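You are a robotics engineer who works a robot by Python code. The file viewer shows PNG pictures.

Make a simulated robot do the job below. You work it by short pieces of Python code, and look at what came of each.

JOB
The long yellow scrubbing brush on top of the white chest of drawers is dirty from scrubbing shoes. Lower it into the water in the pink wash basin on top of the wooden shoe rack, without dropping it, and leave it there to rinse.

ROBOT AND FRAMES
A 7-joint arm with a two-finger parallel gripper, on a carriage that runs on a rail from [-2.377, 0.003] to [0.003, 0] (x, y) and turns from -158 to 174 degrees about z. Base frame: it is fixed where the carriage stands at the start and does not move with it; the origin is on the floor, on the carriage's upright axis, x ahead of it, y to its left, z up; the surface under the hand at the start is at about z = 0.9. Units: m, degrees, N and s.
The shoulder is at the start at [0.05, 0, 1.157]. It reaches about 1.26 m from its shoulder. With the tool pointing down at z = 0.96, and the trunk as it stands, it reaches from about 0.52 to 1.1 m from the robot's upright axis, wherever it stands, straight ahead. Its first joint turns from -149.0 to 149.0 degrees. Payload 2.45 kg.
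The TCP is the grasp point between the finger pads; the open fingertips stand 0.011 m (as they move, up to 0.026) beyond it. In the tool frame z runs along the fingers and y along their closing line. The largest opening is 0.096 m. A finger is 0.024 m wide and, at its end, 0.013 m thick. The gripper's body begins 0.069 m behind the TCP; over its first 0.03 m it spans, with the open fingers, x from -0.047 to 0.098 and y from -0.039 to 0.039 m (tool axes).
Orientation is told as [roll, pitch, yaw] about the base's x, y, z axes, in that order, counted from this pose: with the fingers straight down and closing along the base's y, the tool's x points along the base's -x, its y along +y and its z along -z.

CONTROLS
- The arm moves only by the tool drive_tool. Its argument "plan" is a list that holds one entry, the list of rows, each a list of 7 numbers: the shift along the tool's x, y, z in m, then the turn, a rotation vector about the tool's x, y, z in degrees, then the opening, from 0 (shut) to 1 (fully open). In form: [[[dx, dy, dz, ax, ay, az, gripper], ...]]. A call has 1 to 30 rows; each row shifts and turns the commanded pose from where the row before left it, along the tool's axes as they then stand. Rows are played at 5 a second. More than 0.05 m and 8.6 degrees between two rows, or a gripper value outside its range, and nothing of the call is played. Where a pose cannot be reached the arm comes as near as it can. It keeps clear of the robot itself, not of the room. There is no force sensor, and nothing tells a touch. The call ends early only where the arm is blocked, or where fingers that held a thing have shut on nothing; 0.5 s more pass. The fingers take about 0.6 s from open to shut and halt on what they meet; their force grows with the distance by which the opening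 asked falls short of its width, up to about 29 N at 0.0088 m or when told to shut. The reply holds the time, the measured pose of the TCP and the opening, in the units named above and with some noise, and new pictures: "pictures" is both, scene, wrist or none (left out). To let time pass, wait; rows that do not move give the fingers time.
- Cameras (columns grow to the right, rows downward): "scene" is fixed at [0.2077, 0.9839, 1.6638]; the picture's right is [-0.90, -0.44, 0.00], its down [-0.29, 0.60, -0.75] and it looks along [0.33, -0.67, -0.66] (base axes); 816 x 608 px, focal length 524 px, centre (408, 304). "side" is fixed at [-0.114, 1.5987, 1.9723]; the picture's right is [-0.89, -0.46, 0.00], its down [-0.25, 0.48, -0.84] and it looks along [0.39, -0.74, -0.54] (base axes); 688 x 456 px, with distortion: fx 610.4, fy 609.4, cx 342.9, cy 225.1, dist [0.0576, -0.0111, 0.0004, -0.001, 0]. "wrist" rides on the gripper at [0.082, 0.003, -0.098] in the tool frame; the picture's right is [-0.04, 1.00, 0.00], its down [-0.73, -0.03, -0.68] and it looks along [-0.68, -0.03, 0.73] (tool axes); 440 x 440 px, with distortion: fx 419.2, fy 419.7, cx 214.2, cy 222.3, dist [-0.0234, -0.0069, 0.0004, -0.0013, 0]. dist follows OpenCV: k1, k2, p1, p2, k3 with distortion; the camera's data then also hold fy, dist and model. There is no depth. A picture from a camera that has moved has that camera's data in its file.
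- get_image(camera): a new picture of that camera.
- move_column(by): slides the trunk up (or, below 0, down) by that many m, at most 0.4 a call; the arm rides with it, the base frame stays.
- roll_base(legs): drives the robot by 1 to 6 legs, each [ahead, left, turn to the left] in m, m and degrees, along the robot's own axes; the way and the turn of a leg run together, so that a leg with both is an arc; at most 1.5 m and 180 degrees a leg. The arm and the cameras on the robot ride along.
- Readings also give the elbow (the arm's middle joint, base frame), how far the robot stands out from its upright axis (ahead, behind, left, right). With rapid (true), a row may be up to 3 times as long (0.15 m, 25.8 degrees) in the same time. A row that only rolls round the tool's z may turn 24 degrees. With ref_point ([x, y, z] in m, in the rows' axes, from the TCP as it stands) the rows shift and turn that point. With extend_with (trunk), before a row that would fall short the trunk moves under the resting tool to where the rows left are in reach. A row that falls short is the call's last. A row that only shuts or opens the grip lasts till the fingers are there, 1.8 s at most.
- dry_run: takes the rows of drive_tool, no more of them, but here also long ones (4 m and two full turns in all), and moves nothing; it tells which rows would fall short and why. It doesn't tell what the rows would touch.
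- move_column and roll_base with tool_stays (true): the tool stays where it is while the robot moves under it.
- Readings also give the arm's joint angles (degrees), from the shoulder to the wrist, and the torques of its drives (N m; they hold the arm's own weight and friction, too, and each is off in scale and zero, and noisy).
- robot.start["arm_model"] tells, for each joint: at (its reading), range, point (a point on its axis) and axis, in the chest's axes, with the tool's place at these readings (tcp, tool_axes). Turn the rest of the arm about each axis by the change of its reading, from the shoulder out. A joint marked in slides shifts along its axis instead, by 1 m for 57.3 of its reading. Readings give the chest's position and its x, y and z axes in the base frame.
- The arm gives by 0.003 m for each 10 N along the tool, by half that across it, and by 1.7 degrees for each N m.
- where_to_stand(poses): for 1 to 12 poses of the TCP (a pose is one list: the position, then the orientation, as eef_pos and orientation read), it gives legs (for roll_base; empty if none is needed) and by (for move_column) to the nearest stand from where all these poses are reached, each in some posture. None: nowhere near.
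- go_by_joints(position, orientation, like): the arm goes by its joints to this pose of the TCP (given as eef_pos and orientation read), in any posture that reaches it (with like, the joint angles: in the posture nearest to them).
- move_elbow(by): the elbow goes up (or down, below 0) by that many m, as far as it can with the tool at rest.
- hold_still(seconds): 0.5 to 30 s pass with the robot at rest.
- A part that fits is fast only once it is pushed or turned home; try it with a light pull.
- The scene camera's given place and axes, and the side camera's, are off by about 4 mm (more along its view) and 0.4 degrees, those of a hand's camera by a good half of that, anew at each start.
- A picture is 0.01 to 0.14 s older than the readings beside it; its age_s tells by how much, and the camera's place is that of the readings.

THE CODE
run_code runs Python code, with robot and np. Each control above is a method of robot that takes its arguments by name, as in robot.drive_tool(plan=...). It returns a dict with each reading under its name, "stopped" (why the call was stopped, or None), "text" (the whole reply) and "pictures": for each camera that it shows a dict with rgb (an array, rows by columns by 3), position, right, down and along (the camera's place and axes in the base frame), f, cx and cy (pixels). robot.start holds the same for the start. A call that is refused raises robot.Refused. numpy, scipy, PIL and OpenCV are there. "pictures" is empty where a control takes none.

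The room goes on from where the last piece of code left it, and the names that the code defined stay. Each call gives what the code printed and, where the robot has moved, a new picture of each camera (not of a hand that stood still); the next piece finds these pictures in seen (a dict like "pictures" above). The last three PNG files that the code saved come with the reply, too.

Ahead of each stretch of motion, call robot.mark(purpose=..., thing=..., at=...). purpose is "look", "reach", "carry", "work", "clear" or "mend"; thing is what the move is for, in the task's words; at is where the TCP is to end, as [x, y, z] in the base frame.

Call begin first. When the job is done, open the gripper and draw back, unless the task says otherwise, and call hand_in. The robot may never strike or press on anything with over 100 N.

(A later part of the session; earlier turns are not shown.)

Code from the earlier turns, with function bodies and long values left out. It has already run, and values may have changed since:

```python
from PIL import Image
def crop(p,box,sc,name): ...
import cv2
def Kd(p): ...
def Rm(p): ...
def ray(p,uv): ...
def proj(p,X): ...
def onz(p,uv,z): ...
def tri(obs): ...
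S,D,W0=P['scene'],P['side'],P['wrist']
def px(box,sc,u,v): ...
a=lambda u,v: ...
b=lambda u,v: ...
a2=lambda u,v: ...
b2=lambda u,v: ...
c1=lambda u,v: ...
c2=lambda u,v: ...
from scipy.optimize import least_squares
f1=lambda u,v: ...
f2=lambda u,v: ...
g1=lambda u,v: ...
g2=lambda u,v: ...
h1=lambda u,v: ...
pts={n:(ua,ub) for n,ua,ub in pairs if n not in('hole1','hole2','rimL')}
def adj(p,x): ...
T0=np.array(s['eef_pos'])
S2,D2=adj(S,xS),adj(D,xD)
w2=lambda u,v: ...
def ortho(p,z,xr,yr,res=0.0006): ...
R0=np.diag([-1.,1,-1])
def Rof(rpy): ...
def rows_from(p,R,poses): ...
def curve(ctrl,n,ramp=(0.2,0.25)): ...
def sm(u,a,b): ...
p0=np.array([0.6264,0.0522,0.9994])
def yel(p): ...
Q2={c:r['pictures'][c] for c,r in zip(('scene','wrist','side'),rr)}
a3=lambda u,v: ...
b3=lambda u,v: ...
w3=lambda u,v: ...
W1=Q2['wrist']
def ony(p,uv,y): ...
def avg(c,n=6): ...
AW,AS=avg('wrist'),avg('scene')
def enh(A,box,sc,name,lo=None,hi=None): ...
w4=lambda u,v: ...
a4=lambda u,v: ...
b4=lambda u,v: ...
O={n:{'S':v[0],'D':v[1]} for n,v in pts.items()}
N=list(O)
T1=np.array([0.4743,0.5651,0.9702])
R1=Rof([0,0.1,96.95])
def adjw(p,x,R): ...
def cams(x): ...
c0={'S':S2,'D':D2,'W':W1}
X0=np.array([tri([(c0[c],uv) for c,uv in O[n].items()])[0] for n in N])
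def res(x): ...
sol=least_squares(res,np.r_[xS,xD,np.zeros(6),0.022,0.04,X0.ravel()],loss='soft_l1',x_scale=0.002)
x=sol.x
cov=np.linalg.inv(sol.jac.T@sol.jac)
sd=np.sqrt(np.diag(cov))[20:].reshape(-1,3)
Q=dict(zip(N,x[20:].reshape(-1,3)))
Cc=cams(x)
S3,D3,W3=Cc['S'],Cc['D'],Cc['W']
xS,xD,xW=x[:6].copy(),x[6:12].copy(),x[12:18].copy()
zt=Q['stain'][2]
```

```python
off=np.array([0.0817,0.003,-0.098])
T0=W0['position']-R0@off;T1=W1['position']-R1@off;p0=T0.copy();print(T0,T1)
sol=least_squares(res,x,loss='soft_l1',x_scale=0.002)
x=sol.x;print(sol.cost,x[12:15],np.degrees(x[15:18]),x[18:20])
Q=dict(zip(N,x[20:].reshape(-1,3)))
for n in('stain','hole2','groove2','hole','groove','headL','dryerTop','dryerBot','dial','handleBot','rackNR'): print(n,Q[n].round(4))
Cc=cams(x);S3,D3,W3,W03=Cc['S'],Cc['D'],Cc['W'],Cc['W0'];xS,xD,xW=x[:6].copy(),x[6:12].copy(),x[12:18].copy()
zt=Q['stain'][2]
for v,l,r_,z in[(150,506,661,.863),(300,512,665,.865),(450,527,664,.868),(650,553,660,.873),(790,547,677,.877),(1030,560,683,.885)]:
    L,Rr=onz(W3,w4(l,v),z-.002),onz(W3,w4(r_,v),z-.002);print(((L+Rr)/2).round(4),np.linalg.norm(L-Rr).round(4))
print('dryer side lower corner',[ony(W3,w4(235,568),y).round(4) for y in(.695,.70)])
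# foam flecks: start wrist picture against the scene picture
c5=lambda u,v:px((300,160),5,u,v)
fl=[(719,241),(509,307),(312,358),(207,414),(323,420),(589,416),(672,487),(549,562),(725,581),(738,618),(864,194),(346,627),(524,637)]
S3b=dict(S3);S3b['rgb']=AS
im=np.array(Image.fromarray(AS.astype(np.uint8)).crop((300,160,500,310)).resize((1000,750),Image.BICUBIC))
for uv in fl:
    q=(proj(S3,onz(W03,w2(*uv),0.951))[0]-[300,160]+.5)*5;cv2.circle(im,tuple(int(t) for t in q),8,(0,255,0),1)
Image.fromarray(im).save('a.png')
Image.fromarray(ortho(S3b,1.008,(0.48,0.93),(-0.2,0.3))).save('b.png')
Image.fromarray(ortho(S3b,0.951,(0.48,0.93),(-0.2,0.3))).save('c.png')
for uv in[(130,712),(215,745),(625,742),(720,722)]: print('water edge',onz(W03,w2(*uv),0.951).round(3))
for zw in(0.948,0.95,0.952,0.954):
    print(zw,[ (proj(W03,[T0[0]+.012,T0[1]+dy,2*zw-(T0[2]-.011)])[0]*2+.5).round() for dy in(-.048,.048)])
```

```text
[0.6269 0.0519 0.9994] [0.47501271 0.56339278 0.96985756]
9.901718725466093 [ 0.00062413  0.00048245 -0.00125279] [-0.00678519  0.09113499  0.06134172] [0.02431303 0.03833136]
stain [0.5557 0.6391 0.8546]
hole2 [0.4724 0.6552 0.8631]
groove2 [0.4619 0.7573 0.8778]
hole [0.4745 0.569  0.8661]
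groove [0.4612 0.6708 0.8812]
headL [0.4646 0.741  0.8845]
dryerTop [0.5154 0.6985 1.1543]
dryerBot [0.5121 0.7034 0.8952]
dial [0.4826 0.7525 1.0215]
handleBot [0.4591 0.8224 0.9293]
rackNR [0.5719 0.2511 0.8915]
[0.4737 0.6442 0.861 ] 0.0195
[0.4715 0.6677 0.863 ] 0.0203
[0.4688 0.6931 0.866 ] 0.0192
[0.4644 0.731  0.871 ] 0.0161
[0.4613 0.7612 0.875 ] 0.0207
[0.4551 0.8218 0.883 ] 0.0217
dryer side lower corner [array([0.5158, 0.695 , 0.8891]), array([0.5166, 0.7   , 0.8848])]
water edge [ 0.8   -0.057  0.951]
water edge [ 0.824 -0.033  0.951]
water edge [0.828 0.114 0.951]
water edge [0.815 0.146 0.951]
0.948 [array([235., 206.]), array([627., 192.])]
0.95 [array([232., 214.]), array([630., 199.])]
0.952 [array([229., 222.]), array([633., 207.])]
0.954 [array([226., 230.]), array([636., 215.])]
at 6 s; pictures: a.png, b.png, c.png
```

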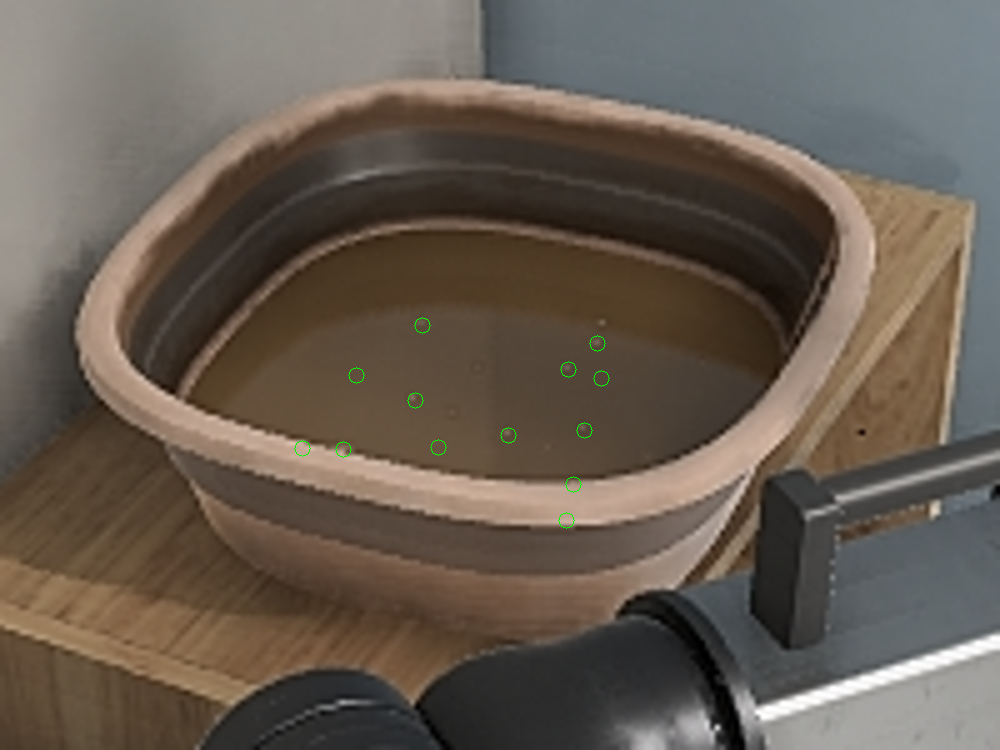

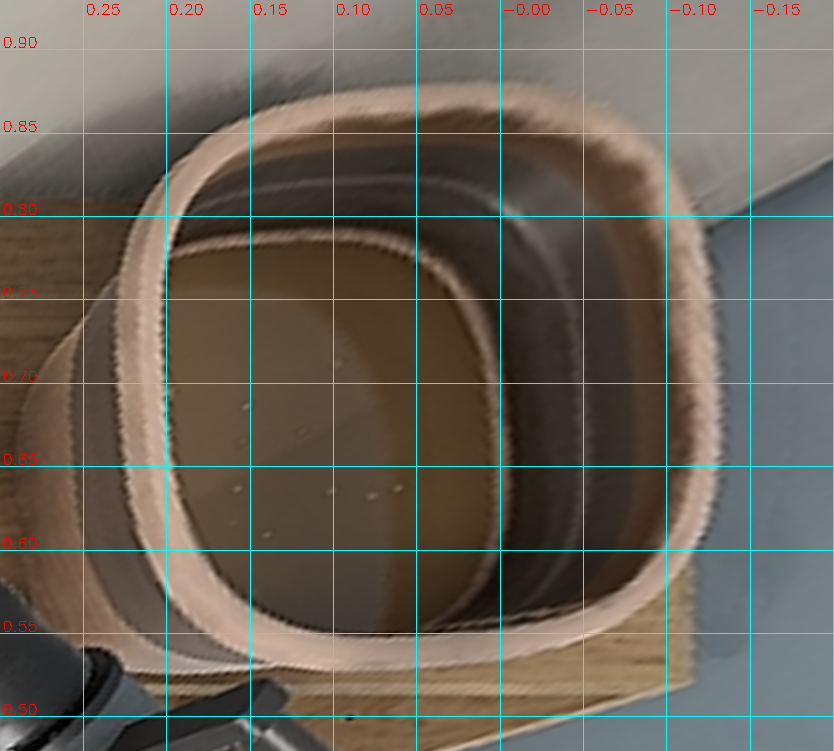

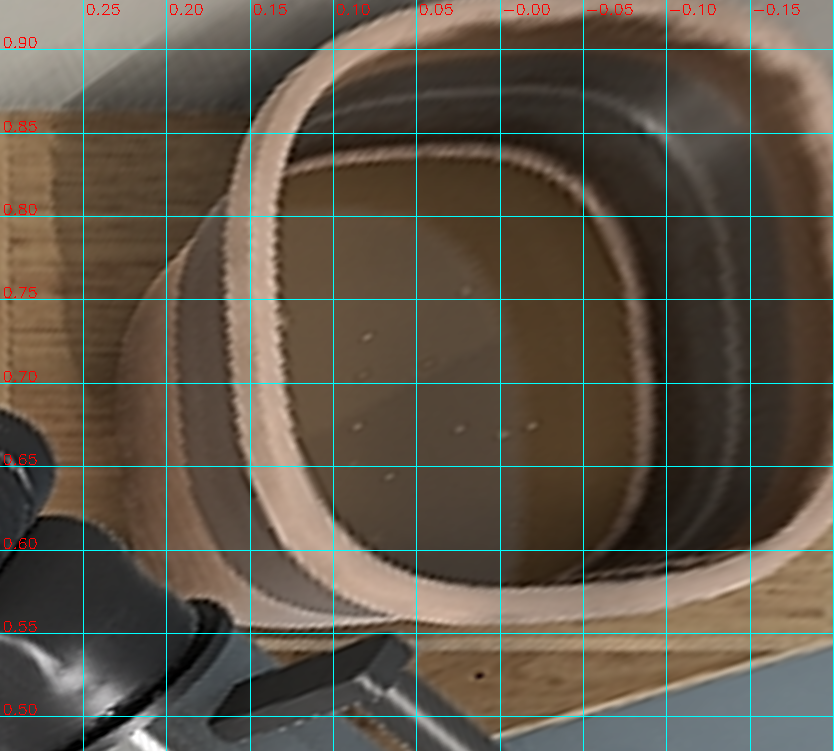

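```python
Rg=Rof([0,-10,96]);G=np.array([0.4701,0.679,0.8584])-0.026*Rg[:,2];print(G)
n=9
C,f=curve([T1,T1+[-0.003,0.05,-0.025],G-0.04*Rg[:,2]+[0,-0.008,0],G],n,(0.2,0.55))
u=(np.arange(n)+1)/n
poses=[(c,Rof([0,-10*sm(fi,0,0.9),97-sm(fi,0,0.9)]),0.55-0.15*min(1,(i+1)/3)) for i,(c,fi) in enumerate(zip(C,f))]
rows=rows_from(T1,Rof([0,0,97]),poses)
print(C.round(3))
print(robot.dry_run(plan=[rows])['text'])
robot.mark(purpose="reach",thing="long yellow scrubbing brush",at=[float(v) for v in G.round(3)])
r2=robot.drive_tool(plan=[rows],pictures='both')
print(r2['text'])
```

```text
[0.47057193 0.67450988 0.884005  ]
[[0.475 0.57  0.967]
 [0.474 0.589 0.957]
 [0.473 0.611 0.945]
 [0.472 0.633 0.932]
 [0.471 0.651 0.917]
 [0.471 0.663 0.904]
 [0.471 0.67  0.893]
 [0.471 0.674 0.886]
 [0.471 0.675 0.884]]
every row is in reach
clock: 7.7
eef_pos: [0.4706, 0.675, 0.8868]
orientation: [0.2, -9.7, 96.1]
opening: 0.0381
joint angles: [-56.5, 85.7, 9.9, 7.8, 6.4, -78.3, -40.6]
joint torques: [-1.45, 22.38, 0.63, 1.23, 0.03, 0.21, -0.07]
elbow: [0.4176, 0.5565, 1.1104]
joints allow a turn about the tool's z of: [210.0, -130.0]
trunk travel left (down, up): [-0.662, 0.048]
robot x, y, heading: [0.0018, -0.002, -0.1]
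stands out: [0.526, 2.587, 0.71, 0.219]
chest position: [0.0003, -0.0002, 1.1572]
chest axes: [[1.0, -0.0001, 0.0003], [0.0001, 1.0, 0.0005], [-0.0003, -0.0005, 1.0]]
at 8 s; pictures: scene, wrist, side
```

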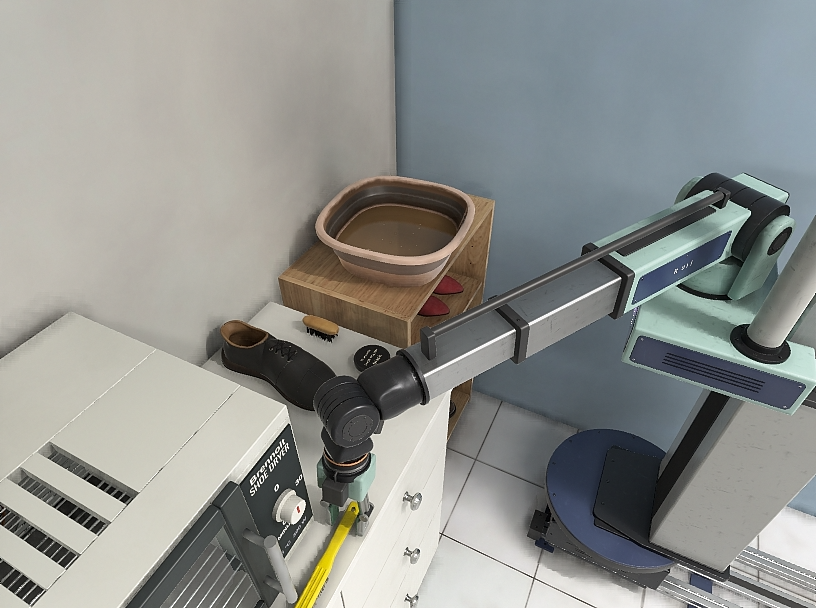

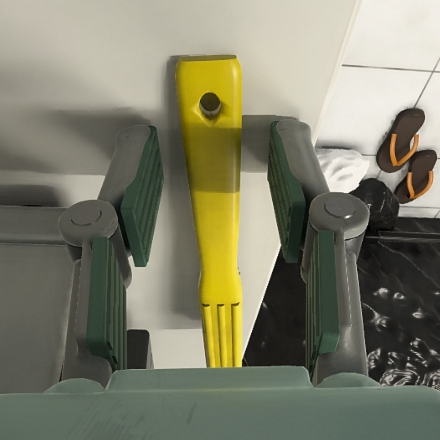

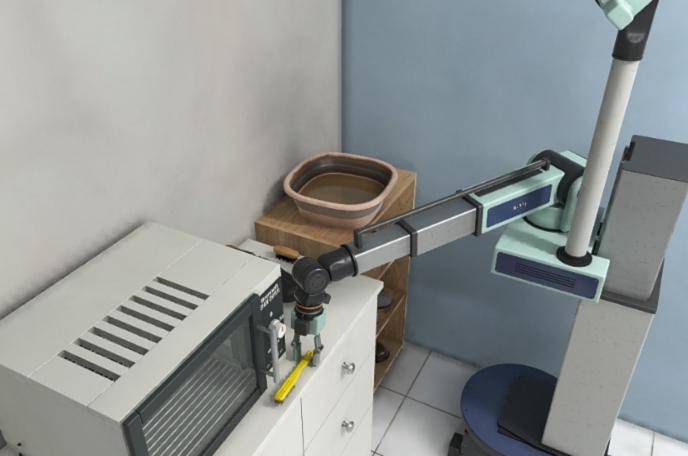

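```python
Q3={c:robot.get_image(camera=c)['pictures'][c] for c in('scene','wrist','side')}
for q in (r2['pictures']['wrist'],seen['wrist'],Q3['wrist']): print(q['position']-Rg@off,q['along'])
crop(Q3['wrist'],(100,40,340,320),4,'a.png')
crop(Q3['scene'],(295,460,395,570),9,'b.png')
crop(Q3['side'],(265,310,345,410),10,'c.png')
```

```text
[0.47029452 0.67415591 0.8863759 ] [-0.0596  0.7912 -0.6087]
[0.47029452 0.67415591 0.8863759 ] [-0.0596  0.7912 -0.6087]
[0.47029452 0.67415591 0.8863759 ] [-0.0596  0.7912 -0.6087]
at 8 s; pictures: a.png, b.png, c.png
```

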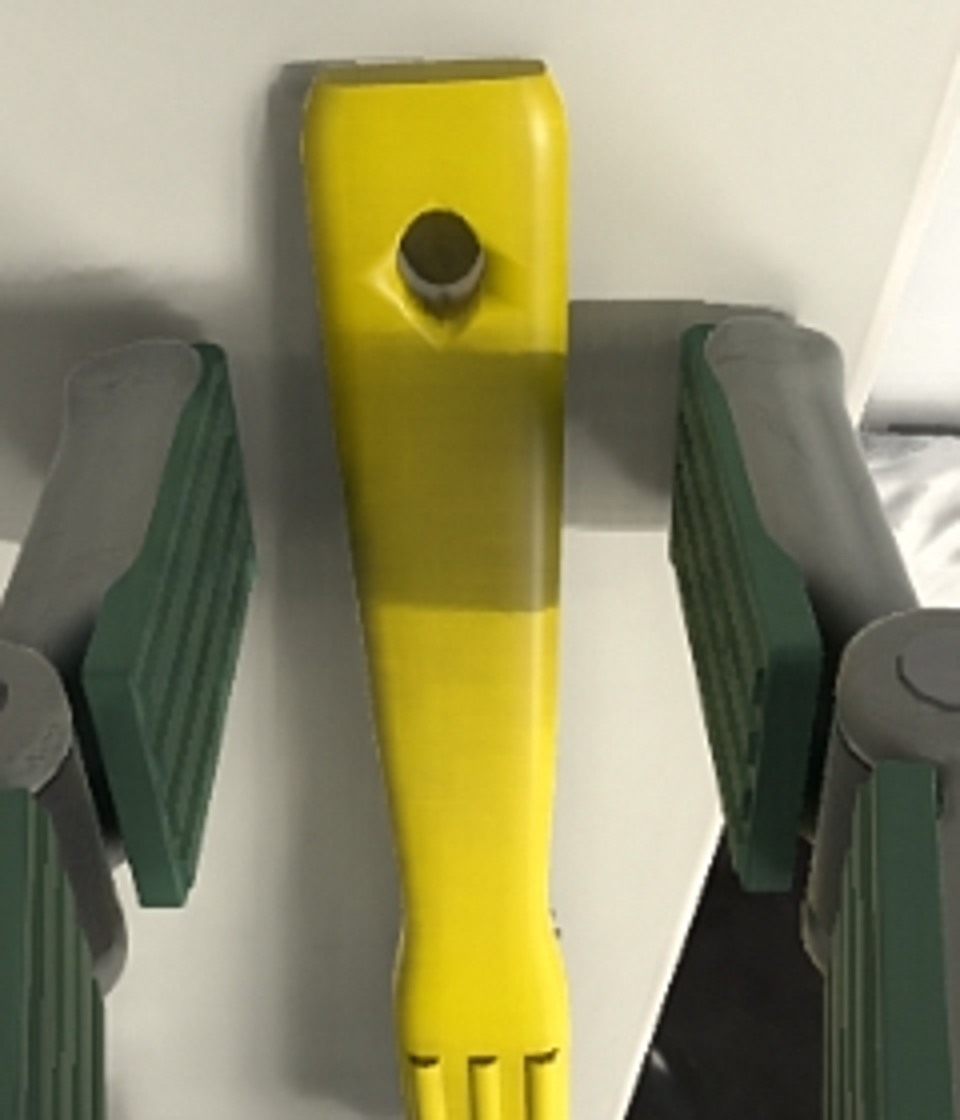

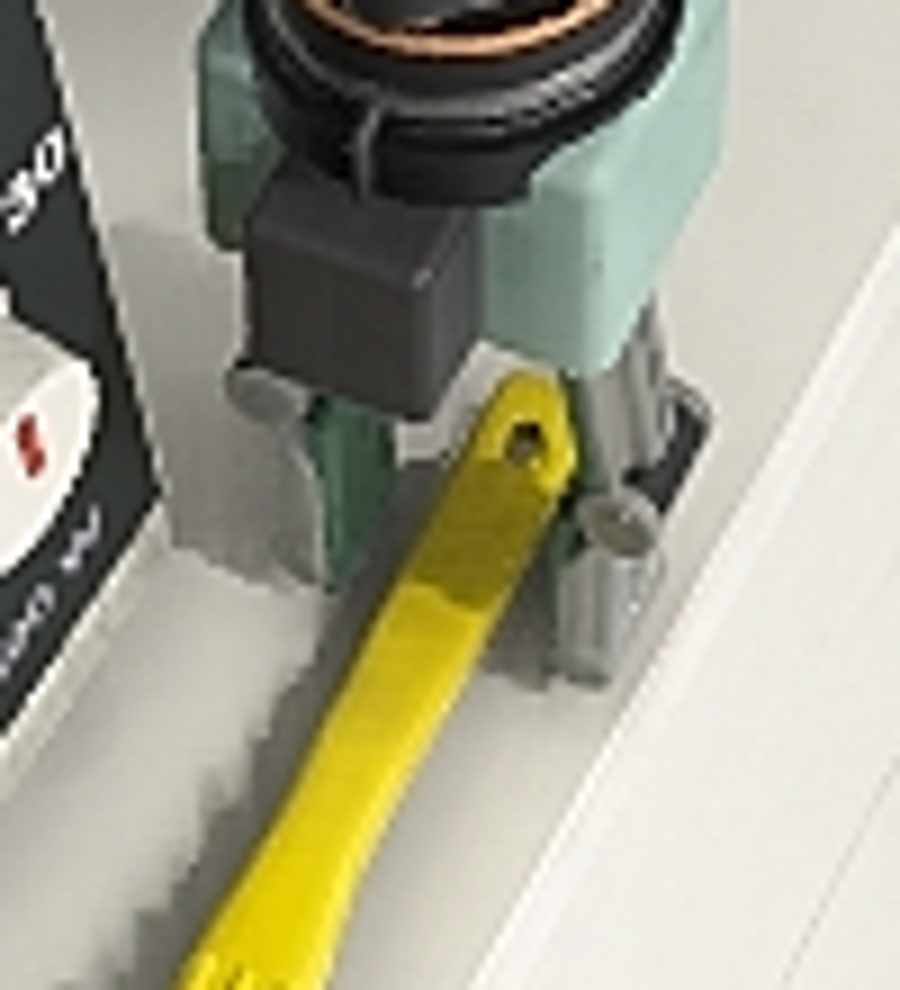

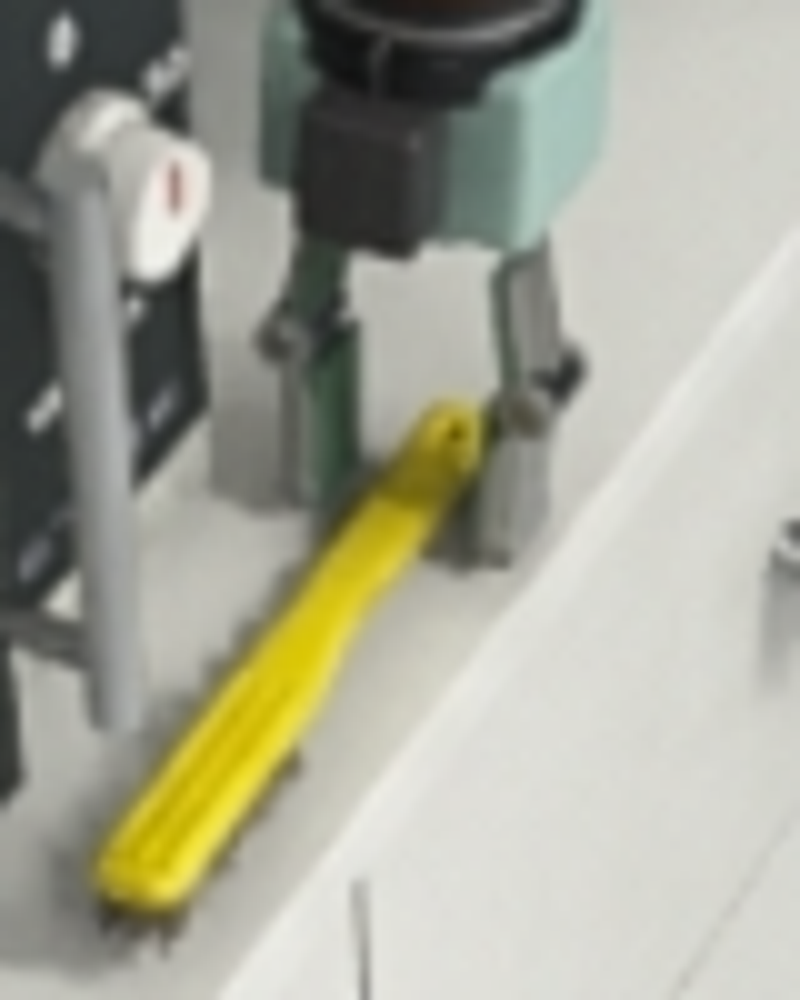

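```python
w5=lambda u,v:px((100,40),4,u,v)
Wg=adjw(Q3['wrist'],xW,Rg)
Tg=Q3['wrist']['position']-Rg@off
hole=tri([(W3,w4(587,228)),(Wg,w5(441,260))]);gr=tri([(W3,w4(611,791)),(Wg,w5(482,1058))]);tail=tri([(W3,w4(580,111)),(Wg,w5(432,60))])
print(hole,gr,tail)
print('with scene',tri([(S3,a3(560,366)),(Wg,w5(441,260))]),tri([(S3,a3(375,716)),(Wg,w5(482,1058))]))
def onplane(p,uv,P0,n):
    o,v=ray(p,uv);return o+v*((P0-o)@n)/(v@n)
for uv,sg in[((222,345),-1),((256,565),-1),((686,326),1),((669,555),1)]:
    X=onplane(Wg,w5(*uv),Tg+Rg[:,1]*sg*.0191,Rg[:,1]);print(X.round(4),(Rg.T@(X-Tg)).round(4))
```

```text
(array([0.4722, 0.6572, 0.8608]), [0.0002, 0.0002]) (array([0.462 , 0.7514, 0.8819]), [0.0002, 0.0002]) (array([0.4737, 0.6474, 0.8488]), [0.0004, 0.0004])
with scene (array([0.4722, 0.6555, 0.863 ]), [0.0001, 0.0001]) (array([0.4614, 0.7576, 0.8789]), [0.0002, 0.0002])
[0.4899 0.6702 0.8565] [ 0.0111 -0.0191  0.0284]
[0.4874 0.6937 0.86  ] [-0.0128 -0.0191  0.0291]
[0.4527 0.659  0.8651] [0.0167 0.0191 0.0187]
[0.4502 0.683  0.8667] [-0.0073  0.0191  0.0212]
at 8 s; pictures: none, as the robot has not moved
```

```python
r3=robot.drive_tool(plan=[[[0,0,-0.002,0,0,0,0.25],[0,0,0,0,0,0,0]]],pictures='both')
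print(r3['text'])
Gc=G-0.002*Rg[:,2]
crop(r3['pictures']['wrist'],(100,40,340,320),4,'a.png')
crop(r3['pictures']['scene'],(295,460,395,570),9,'b.png')
print(r3['pictures']['wrist']['position']-Rg@off)
```

```text
clock: 8.6
eef_pos: [0.4668, 0.6745, 0.8881]
orientation: [0.0, -9.9, 96.1]
opening: 0.0187
joint angles: [-56.5, 85.8, 9.9, 7.8, 6.5, -78.2, -40.6]
joint torques: [0.32, 25.02, -1.43, -1.11, -0.22, -0.12, -0.1]
elbow: [0.4195, 0.5553, 1.1039]
joints allow a turn about the tool's z of: [210.0, -130.0]
trunk travel left (down, up): [-0.662, 0.048]
robot x, y, heading: [0.0018, -0.002, -0.1]
stands out: [0.525, 2.587, 0.709, 0.219]
chest position: [0.0004, 0.0002, 1.157]
chest axes: [[1.0, 0.0001, 0.0002], [-0.0001, 1.0, 0.0002], [-0.0002, -0.0002, 1.0]]
[0.47039452 0.67335591 0.8882759 ]
at 9 s; pictures: scene, wrist, side, a.png, b.png
```

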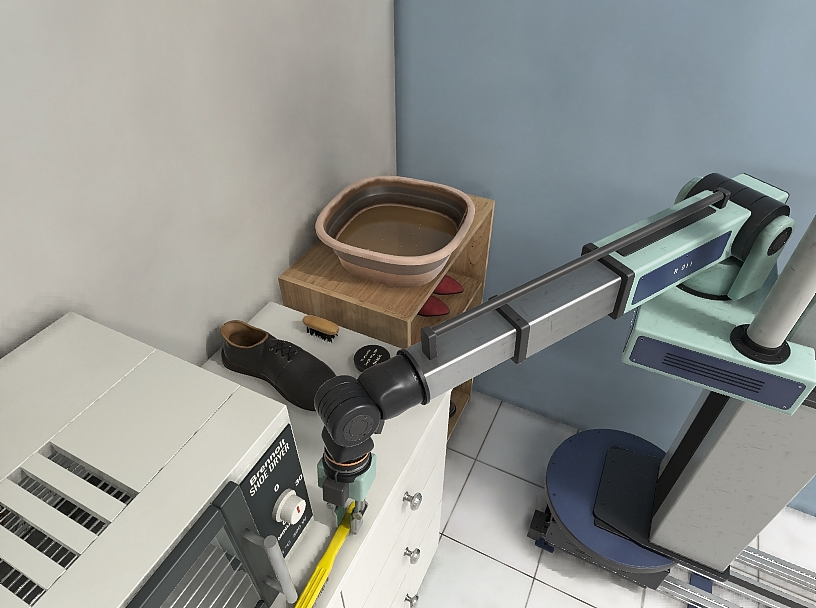

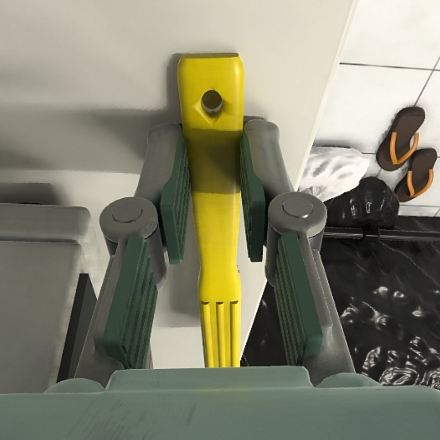

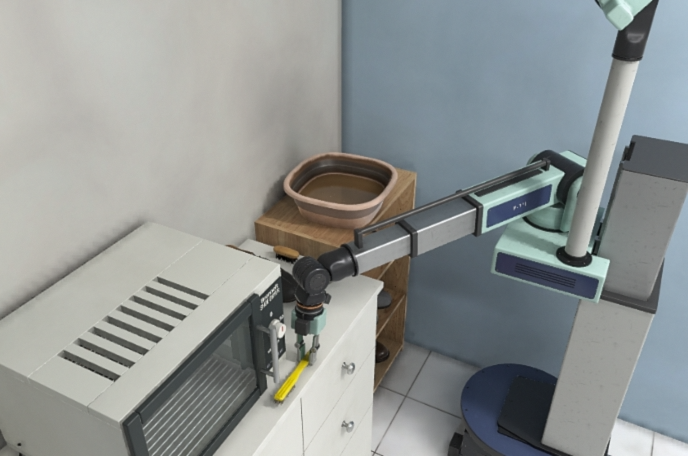

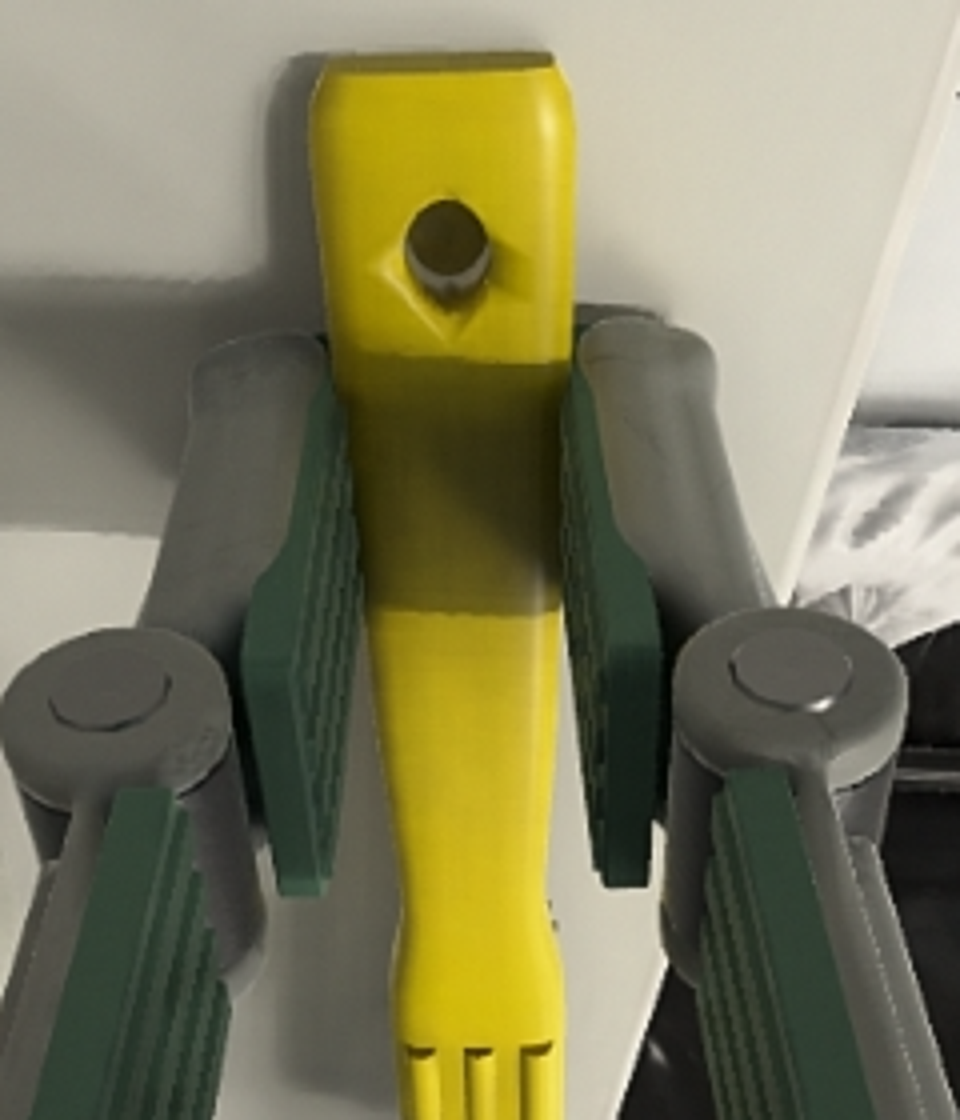

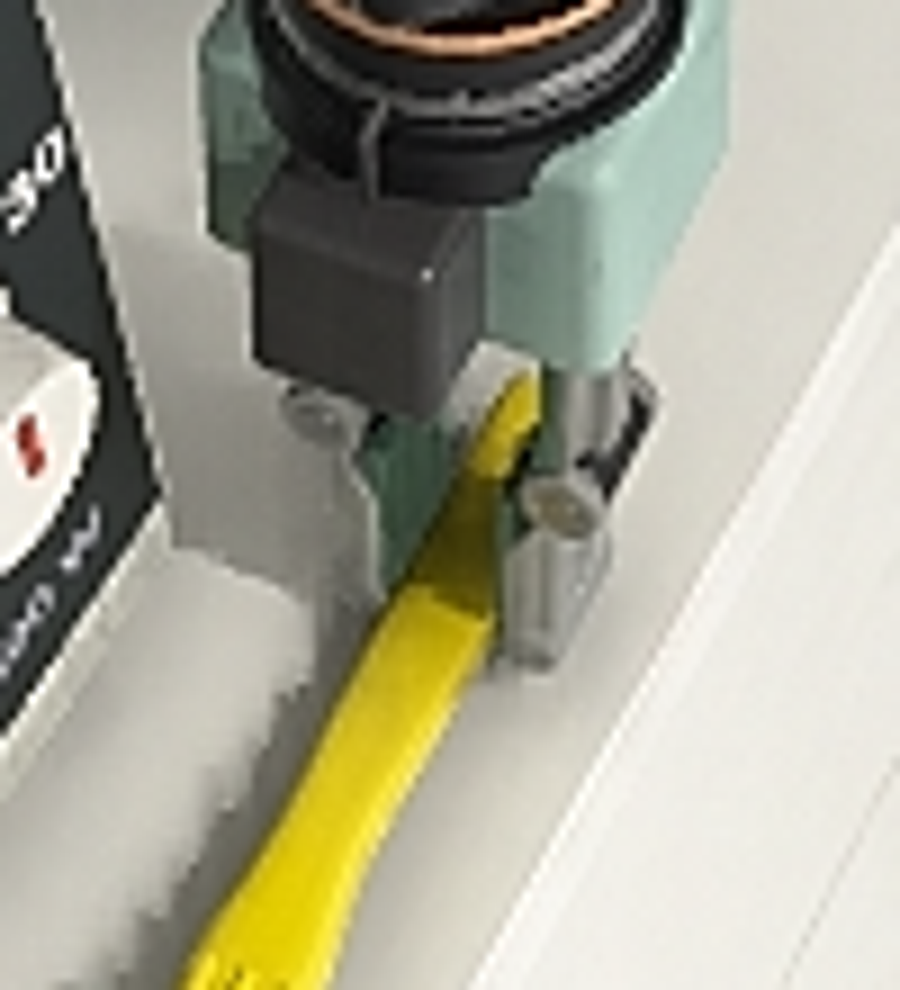

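```python
M=np.array([0.474,0.60,0.925])
n=7
C,f=curve([Gc,Gc+[0,-0.002,0.016],[0.472,0.645,0.908],M],n,(0.4,0.3))
rows=rows_from(Gc,Rg,[(c,Rg,0) for c in C]);print(C.round(3))
robot.mark(purpose="carry",thing="long yellow scrubbing brush",at=[0.663,0.012,0.945])
r4=robot.drive_tool(plan=[rows],pictures='both')
print(r4['text'])
print(r4['pictures']['wrist']['position']-Rg@off)
crop(r4['pictures']['wrist'],(100,40,340,320),4,'a.png')
crop(r4['pictures']['scene'],(290,440,420,580),7,'b.png')
```

```text
[[0.471 0.673 0.889]
 [0.471 0.667 0.897]
 [0.472 0.652 0.905]
 [0.472 0.635 0.912]
 [0.473 0.617 0.919]
 [0.474 0.604 0.923]
 [0.474 0.6   0.925]]
clock: 10.4
eef_pos: [0.474, 0.5999, 0.9256]
orientation: [0.0, -10.0, 96.1]
opening: 0.0187
joint angles: [-52.8, 88.5, 8.1, 6.1, 6.9, -81.3, -44.0]
joint torques: [-0.2, 26.06, -0.37, -0.67, -0.1, -0.13, -0.08]
elbow: [0.4175, 0.4849, 1.1427]
joints allow a turn about the tool's z of: [210.0, -120.0]
trunk travel left (down, up): [-0.662, 0.048]
robot x, y, heading: [0.0018, -0.002, -0.1]
stands out: [0.53, 2.587, 0.635, 0.218]
chest position: [-0.0, -0.0011, 1.1581]
chest axes: [[1.0, 0.0, 0.0], [0.0, 1.0, 0.0], [0.0, 0.0, 1.0]]
[0.47479452 0.59925591 0.9245759 ]
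at 10 s; pictures: scene, wrist, side, a.png, b.png
```

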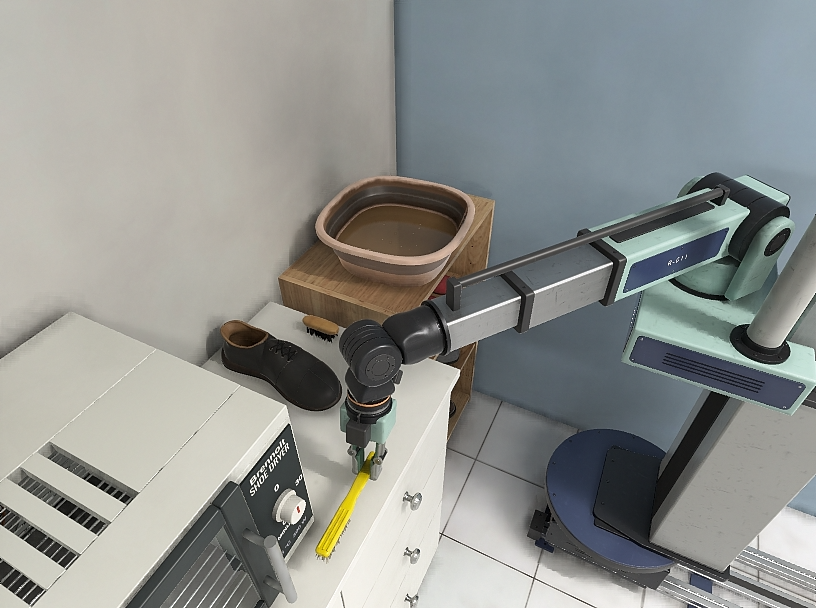

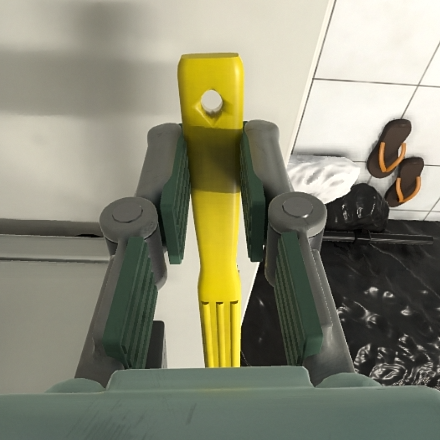

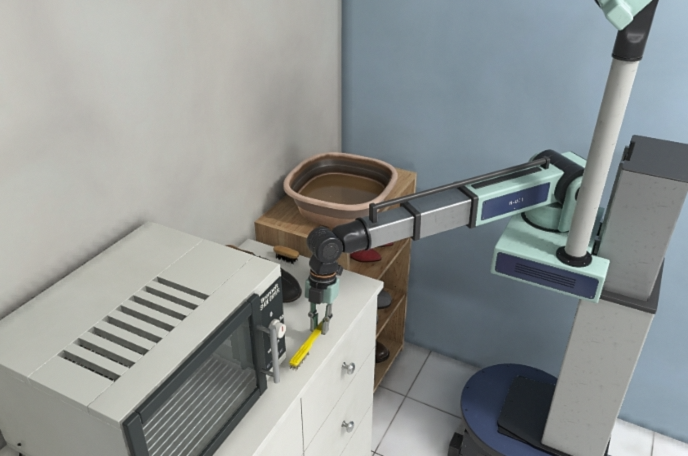

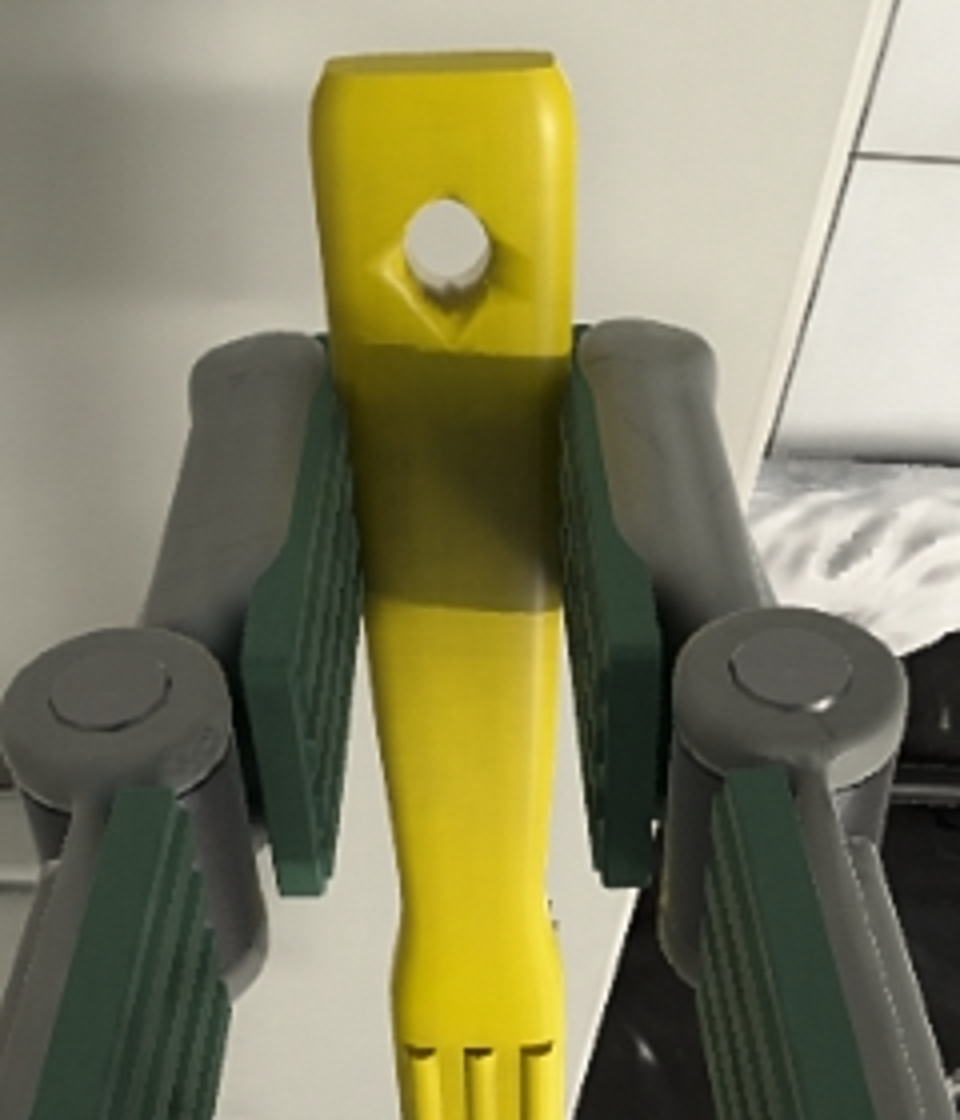

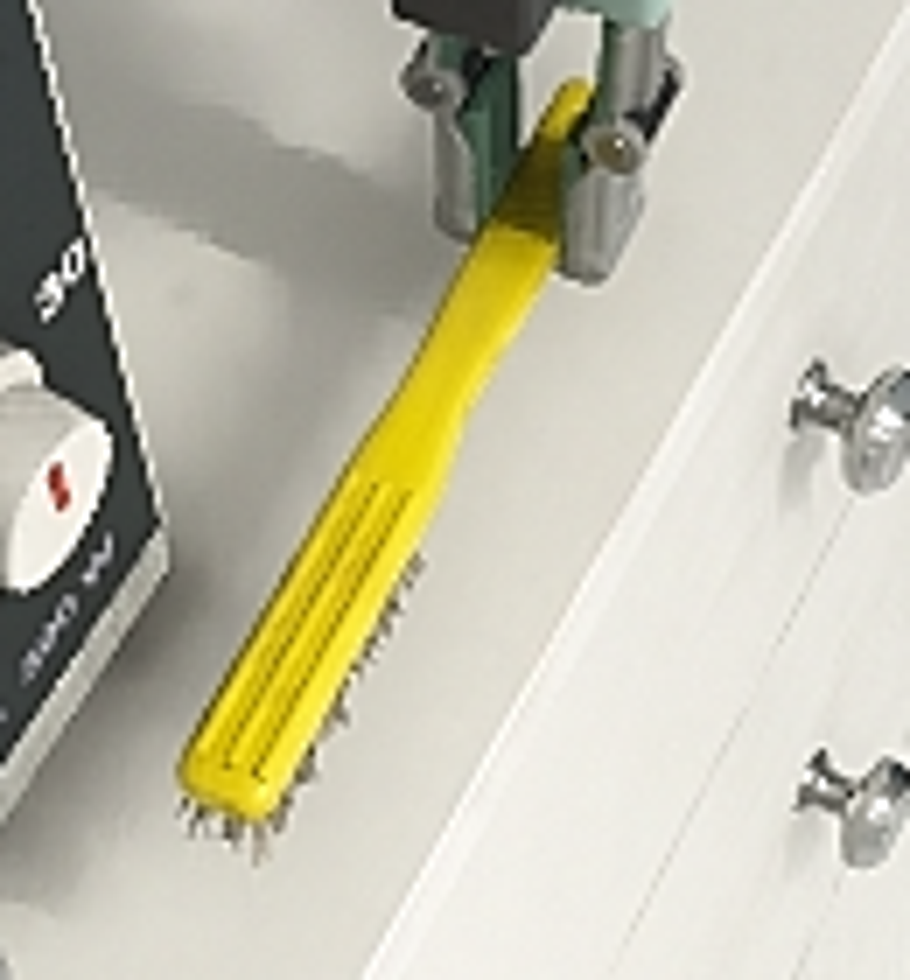

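```python
print('rack foot',onz(S3,f1(277,128),0).round(4),onz(D3,f2(313,182),0).round(4))
for z in(.885,.8915,.9): print(z,onz(S3,c1(899,282),z).round(4),onz(D3,c2(1000,317),z).round(4),onz(S3,a2(353,32),z).round(4))
print('chestBR',Q['chestBR'])
Th=np.array([0.4704,0.6734,0.8883])
Bw=np.array([[0.4738,0.642,0.8546],[0.4605,0.768,0.8546],[0.4535,0.835,0.858],[0.454,0.83,0.889],[0.467,0.71,0.862]])
B=(Bw-Th)@Rg;B=np.r_[B+[0,.013,0],B-[0,.013,0]]
H=np.array([[.098,.022,-.093],[.098,-.018,-.093],[.107,.022,-.11],[.107,-.018,-.11],[-.047,0,-.075],[.024,.039,-.069],[.024,-.039,-.069],[-.024,.039,-.069],[-.024,-.039,-.069],[0,.023,.028],[0,-.023,.028]])
bc=np.array([0.704,0.052])
th=np.linspace(0,2*np.pi,360);se=(abs(np.cos(th))**3+abs(np.sin(th))**3)**(-1/3)
def ring(h,z): return np.c_[bc[0]+h*se*np.cos(th),bc[1]+h*se*np.sin(th),np.full(len(th),z)]
BAS=np.concatenate([ring(h,z) for h,z in[(.178,1.012),(.166,1.015),(.155,1.012),(.148,.995),(.14,.975),(.131,.951),(.125,.935),(.118,.92),(.11,.908)]])
def boxd(X,lo,hi): return np.linalg.norm(np.maximum(0,np.maximum(lo-X,X-hi)),axis=1).min()
def clear(c,R):
    X=c+np.r_[B,H]@R.T
    return dict(dryer=boxd(X,np.array([.512,.697,.85]),np.array([.9,1.2,1.16])),dial=boxd(X,np.array([.48,.725,.985]),np.array([.52,.78,1.04])),shoe=boxd(X,np.array([.57,.44,.85]),np.array([.89,.6,.98])),
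      basinB=np.linalg.norm(X[:len(B),None]-BAS[None],axis=2).min(),basinH=np.linalg.norm(X[len(B):,None]-BAS[None],axis=2).min(),low=X[:,2].min())
A=np.array([0.660,0.013,1.02])
n=24
C,f=curve([M,[0.48,0.53,0.965],[0.53,0.37,1.085],[0.62,0.13,1.115],[0.657,0.018,1.095],A],n,(0.15,0.3))
poses=[(c,Rof([0,-10+6*sm(fi,0.55,1.0),96-51*sm(fi,0.12,0.95)]),0) for c,fi in zip(C,f)]
rows=rows_from(M,Rg,poses)
for (c,R,_),r in zip(poses,rows): print(c.round(3),np.linalg.norm(r[:3]).round(3),np.linalg.norm(r[3:6]).round(1),{k:round(float(v),3) for k,v in clear(c,R).items()})
Rp=poses[-1][1]
print(clear(np.array([0.661,0.010,0.945]),Rp))
print(robot.dry_run(plan=[rows+rows_from(A,Rp,[(np.array([0.661,0.010,0.94]),Rp,0)])])['text'])
```

```text
rack foot [ 0.5735 -0.2834  0.    ] [ 0.5735 -0.2876  0.    ]
0.885 [ 0.5785 -0.3202  0.885 ] [ 0.5796 -0.3203  0.885 ] [0.922  0.2473 0.885 ]
0.8915 [ 0.5755 -0.3093  0.8915] [ 0.5755 -0.3088  0.8915] [0.916  0.2535 0.8915]
0.9 [ 0.5714 -0.295   0.9   ] [ 0.5701 -0.2938  0.9   ] [0.9082 0.2615 0.9   ]
chestBR [0.91063941 0.29886236 0.85469105]
[0.474 0.595 0.928] 0.005 0.0 {'dryer': 0.035, 'dial': 0.057, 'shoe': 0.054, 'basinB': 0.383, 'basinH': 0.273, 'low': 0.894}
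[0.476 0.582 0.936] 0.016 0.0 {'dryer': 0.038, 'dial': 0.049, 'shoe': 0.055, 'basinB': 0.368, 'basinH': 0.26, 'low': 0.902}
[0.479 0.56  0.949] 0.026 0.0 {'dryer': 0.036, 'dial': 0.036, 'shoe': 0.058, 'basinB': 0.343, 'basinH': 0.24, 'low': 0.916}
[0.485 0.529 0.969] 0.037 0.0 {'dryer': 0.031, 'dial': 0.041, 'shoe': 0.062, 'basinB': 0.308, 'basinH': 0.213, 'low': 0.935}
[0.493 0.498 0.989] 0.038 0.6 {'dryer': 0.042, 'dial': 0.069, 'shoe': 0.055, 'basinB': 0.273, 'basinH': 0.188, 'low': 0.955}
[0.501 0.467 1.008] 0.038 1.7 {'dryer': 0.068, 'dial': 0.096, 'shoe': 0.046, 'basinB': 0.237, 'basinH': 0.169, 'low': 0.974}
[0.511 0.435 1.027] 0.038 2.7 {'dryer': 0.099, 'dial': 0.127, 'shoe': 0.041, 'basinB': 0.202, 'basinH': 0.154, 'low': 0.993}
[0.521 0.403 1.044] 0.038 3.5 {'dryer': 0.131, 'dial': 0.159, 'shoe': 0.044, 'basinB': 0.168, 'basinH': 0.142, 'low': 1.01}
[0.532 0.371 1.06 ] 0.038 4.1 {'dryer': 0.164, 'dial': 0.192, 'shoe': 0.048, 'basinB': 0.134, 'basinH': 0.138, 'low': 1.026}
[0.544 0.337 1.073] 0.038 4.5 {'dryer': 0.198, 'dial': 0.23, 'shoe': 0.061, 'basinB': 0.103, 'basinH': 0.129, 'low': 1.039}
[0.556 0.303 1.084] 0.038 4.8 {'dryer': 0.234, 'dial': 0.271, 'shoe': 0.074, 'basinB': 0.074, 'basinH': 0.097, 'low': 1.05}
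[0.568 0.268 1.092] 0.038 4.9 {'dryer': 0.272, 'dial': 0.315, 'shoe': 0.083, 'basinB': 0.055, 'basinH': 0.071, 'low': 1.059}
[0.581 0.233 1.099] 0.038 4.9 {'dryer': 0.312, 'dial': 0.361, 'shoe': 0.103, 'basinB': 0.05, 'basinH': 0.06, 'low': 1.065}
[0.594 0.198 1.103] 0.038 4.7 {'dryer': 0.353, 'dial': 0.408, 'shoe': 0.131, 'basinB': 0.054, 'basinH': 0.063, 'low': 1.068}
[0.607 0.162 1.105] 0.038 4.4 {'dryer': 0.394, 'dial': 0.456, 'shoe': 0.164, 'basinB': 0.055, 'basinH': 0.064, 'low': 1.068}
[0.62  0.127 1.105] 0.038 3.9 {'dryer': 0.436, 'dial': 0.502, 'shoe': 0.199, 'basinB': 0.052, 'basinH': 0.075, 'low': 1.067}
[0.632 0.091 1.102] 0.038 3.2 {'dryer': 0.477, 'dial': 0.547, 'shoe': 0.235, 'basinB': 0.046, 'basinH': 0.089, 'low': 1.061}
[0.643 0.06  1.094] 0.034 2.2 {'dryer': 0.512, 'dial': 0.585, 'shoe': 0.265, 'basinB': 0.044, 'basinH': 0.095, 'low': 1.05}
[0.651 0.037 1.079] 0.029 1.2 {'dryer': 0.538, 'dial': 0.612, 'shoe': 0.286, 'basinB': 0.051, 'basinH': 0.096, 'low': 1.033}
[0.656 0.023 1.06 ] 0.024 0.5 {'dryer': 0.553, 'dial': 0.628, 'shoe': 0.297, 'basinB': 0.056, 'basinH': 0.093, 'low': 1.014}
[0.658 0.017 1.043] 0.018 0.2 {'dryer': 0.559, 'dial': 0.635, 'shoe': 0.303, 'basinB': 0.054, 'basinH': 0.089, 'low': 0.996}
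[0.659 0.014 1.03 ] 0.013 0.1 {'dryer': 0.562, 'dial': 0.638, 'shoe': 0.305, 'basinB': 0.053, 'basinH': 0.085, 'low': 0.983}
[0.66  0.013 1.023] 0.008 0.0 {'dryer': 0.563, 'dial': 0.639, 'shoe': 0.306, 'basinB': 0.05, 'basinH': 0.083, 'low': 0.976}
[0.66  0.013 1.02 ] 0.003 0.0 {'dryer': 0.563, 'dial': 0.639, 'shoe': 0.306, 'basinB': 0.048, 'basinH': 0.083, 'low': 0.973}
{'dryer': np.float64(0.5658446155403506), 'dial': np.float64(0.6450470874759171), 'shoe': np.float64(0.3088446155403507), 'basinB': np.float64(0.02495386064794644), 'basinH': np.float64(0.02001289232590656), 'low': np.float64(0.897882069178467)}
every row is in reach
at 10 s; pictures: scene, wrist, side
```

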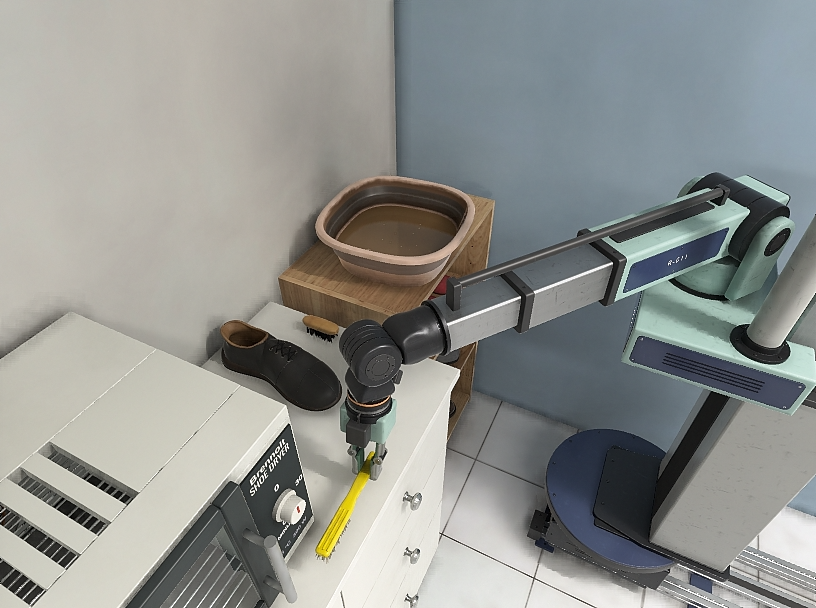

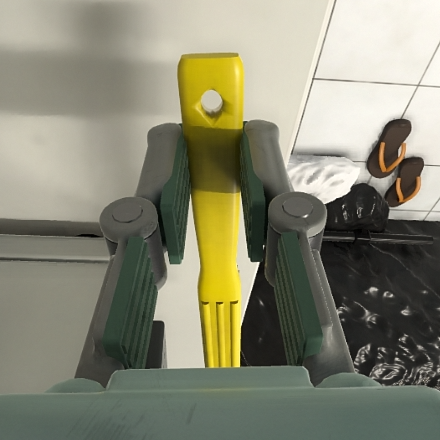

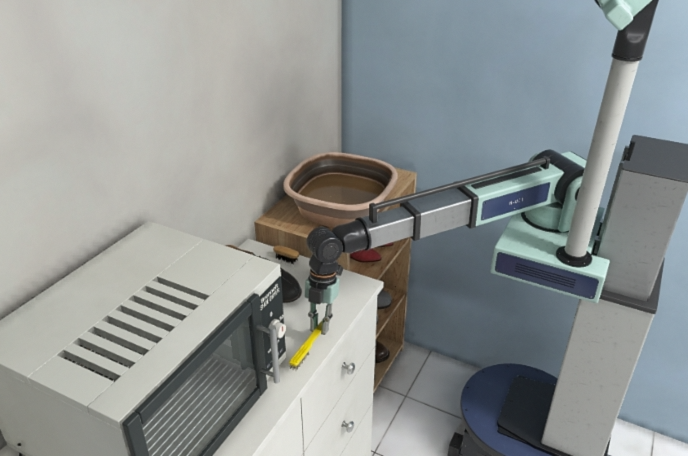

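```python
poses=[(c,Rof([0,-10+5*sm(fi,0.55,1.0),96-51*sm(fi,0.12,0.95)]),0) for c,fi in zip(C,f)]
rows=rows_from(M,Rg,poses);Rp=poses[-1][1]
robot.mark(purpose="carry",thing="long yellow scrubbing brush",at=[0.661,0.011,0.95])
r5=robot.drive_tool(plan=[rows],pictures='both')
print(r5['text'])
print(r5['pictures']['wrist']['position']-Rp@off)
crop(r5['pictures']['wrist'],(0,0,440,440),2,'a.png')
crop(r5['pictures']['scene'],(300,130,500,310),5,'b.png')
```

```text
clock: 15.6
eef_pos: [0.6574, 0.0141, 1.0205]
orientation: [-0.3, -5.2, 44.9]
opening: 0.0187
joint angles: [0.0, 97.6, 4.9, 3.2, 3.5, -93.8, -44.6]
joint torques: [-0.28, 21.08, 5.34, 4.33, -0.11, -0.06, -0.11]
elbow: [0.5489, -0.0023, 1.2234]
joints allow a turn about the tool's z of: [210.0, -120.0]
trunk travel left (down, up): [-0.662, 0.048]
robot x, y, heading: [0.0018, -0.002, -0.1]
stands out: [0.698, 2.587, 0.32, 0.219]
chest position: [-0.0, -0.0011, 1.1581]
chest axes: [[1.0, 0.0, 0.0], [0.0, 1.0, 0.0], [0.0, 0.0, 1.0]]
[0.65761169 0.01176905 1.01969354]
at 16 s; pictures: scene, wrist, side, a.png, b.png
```

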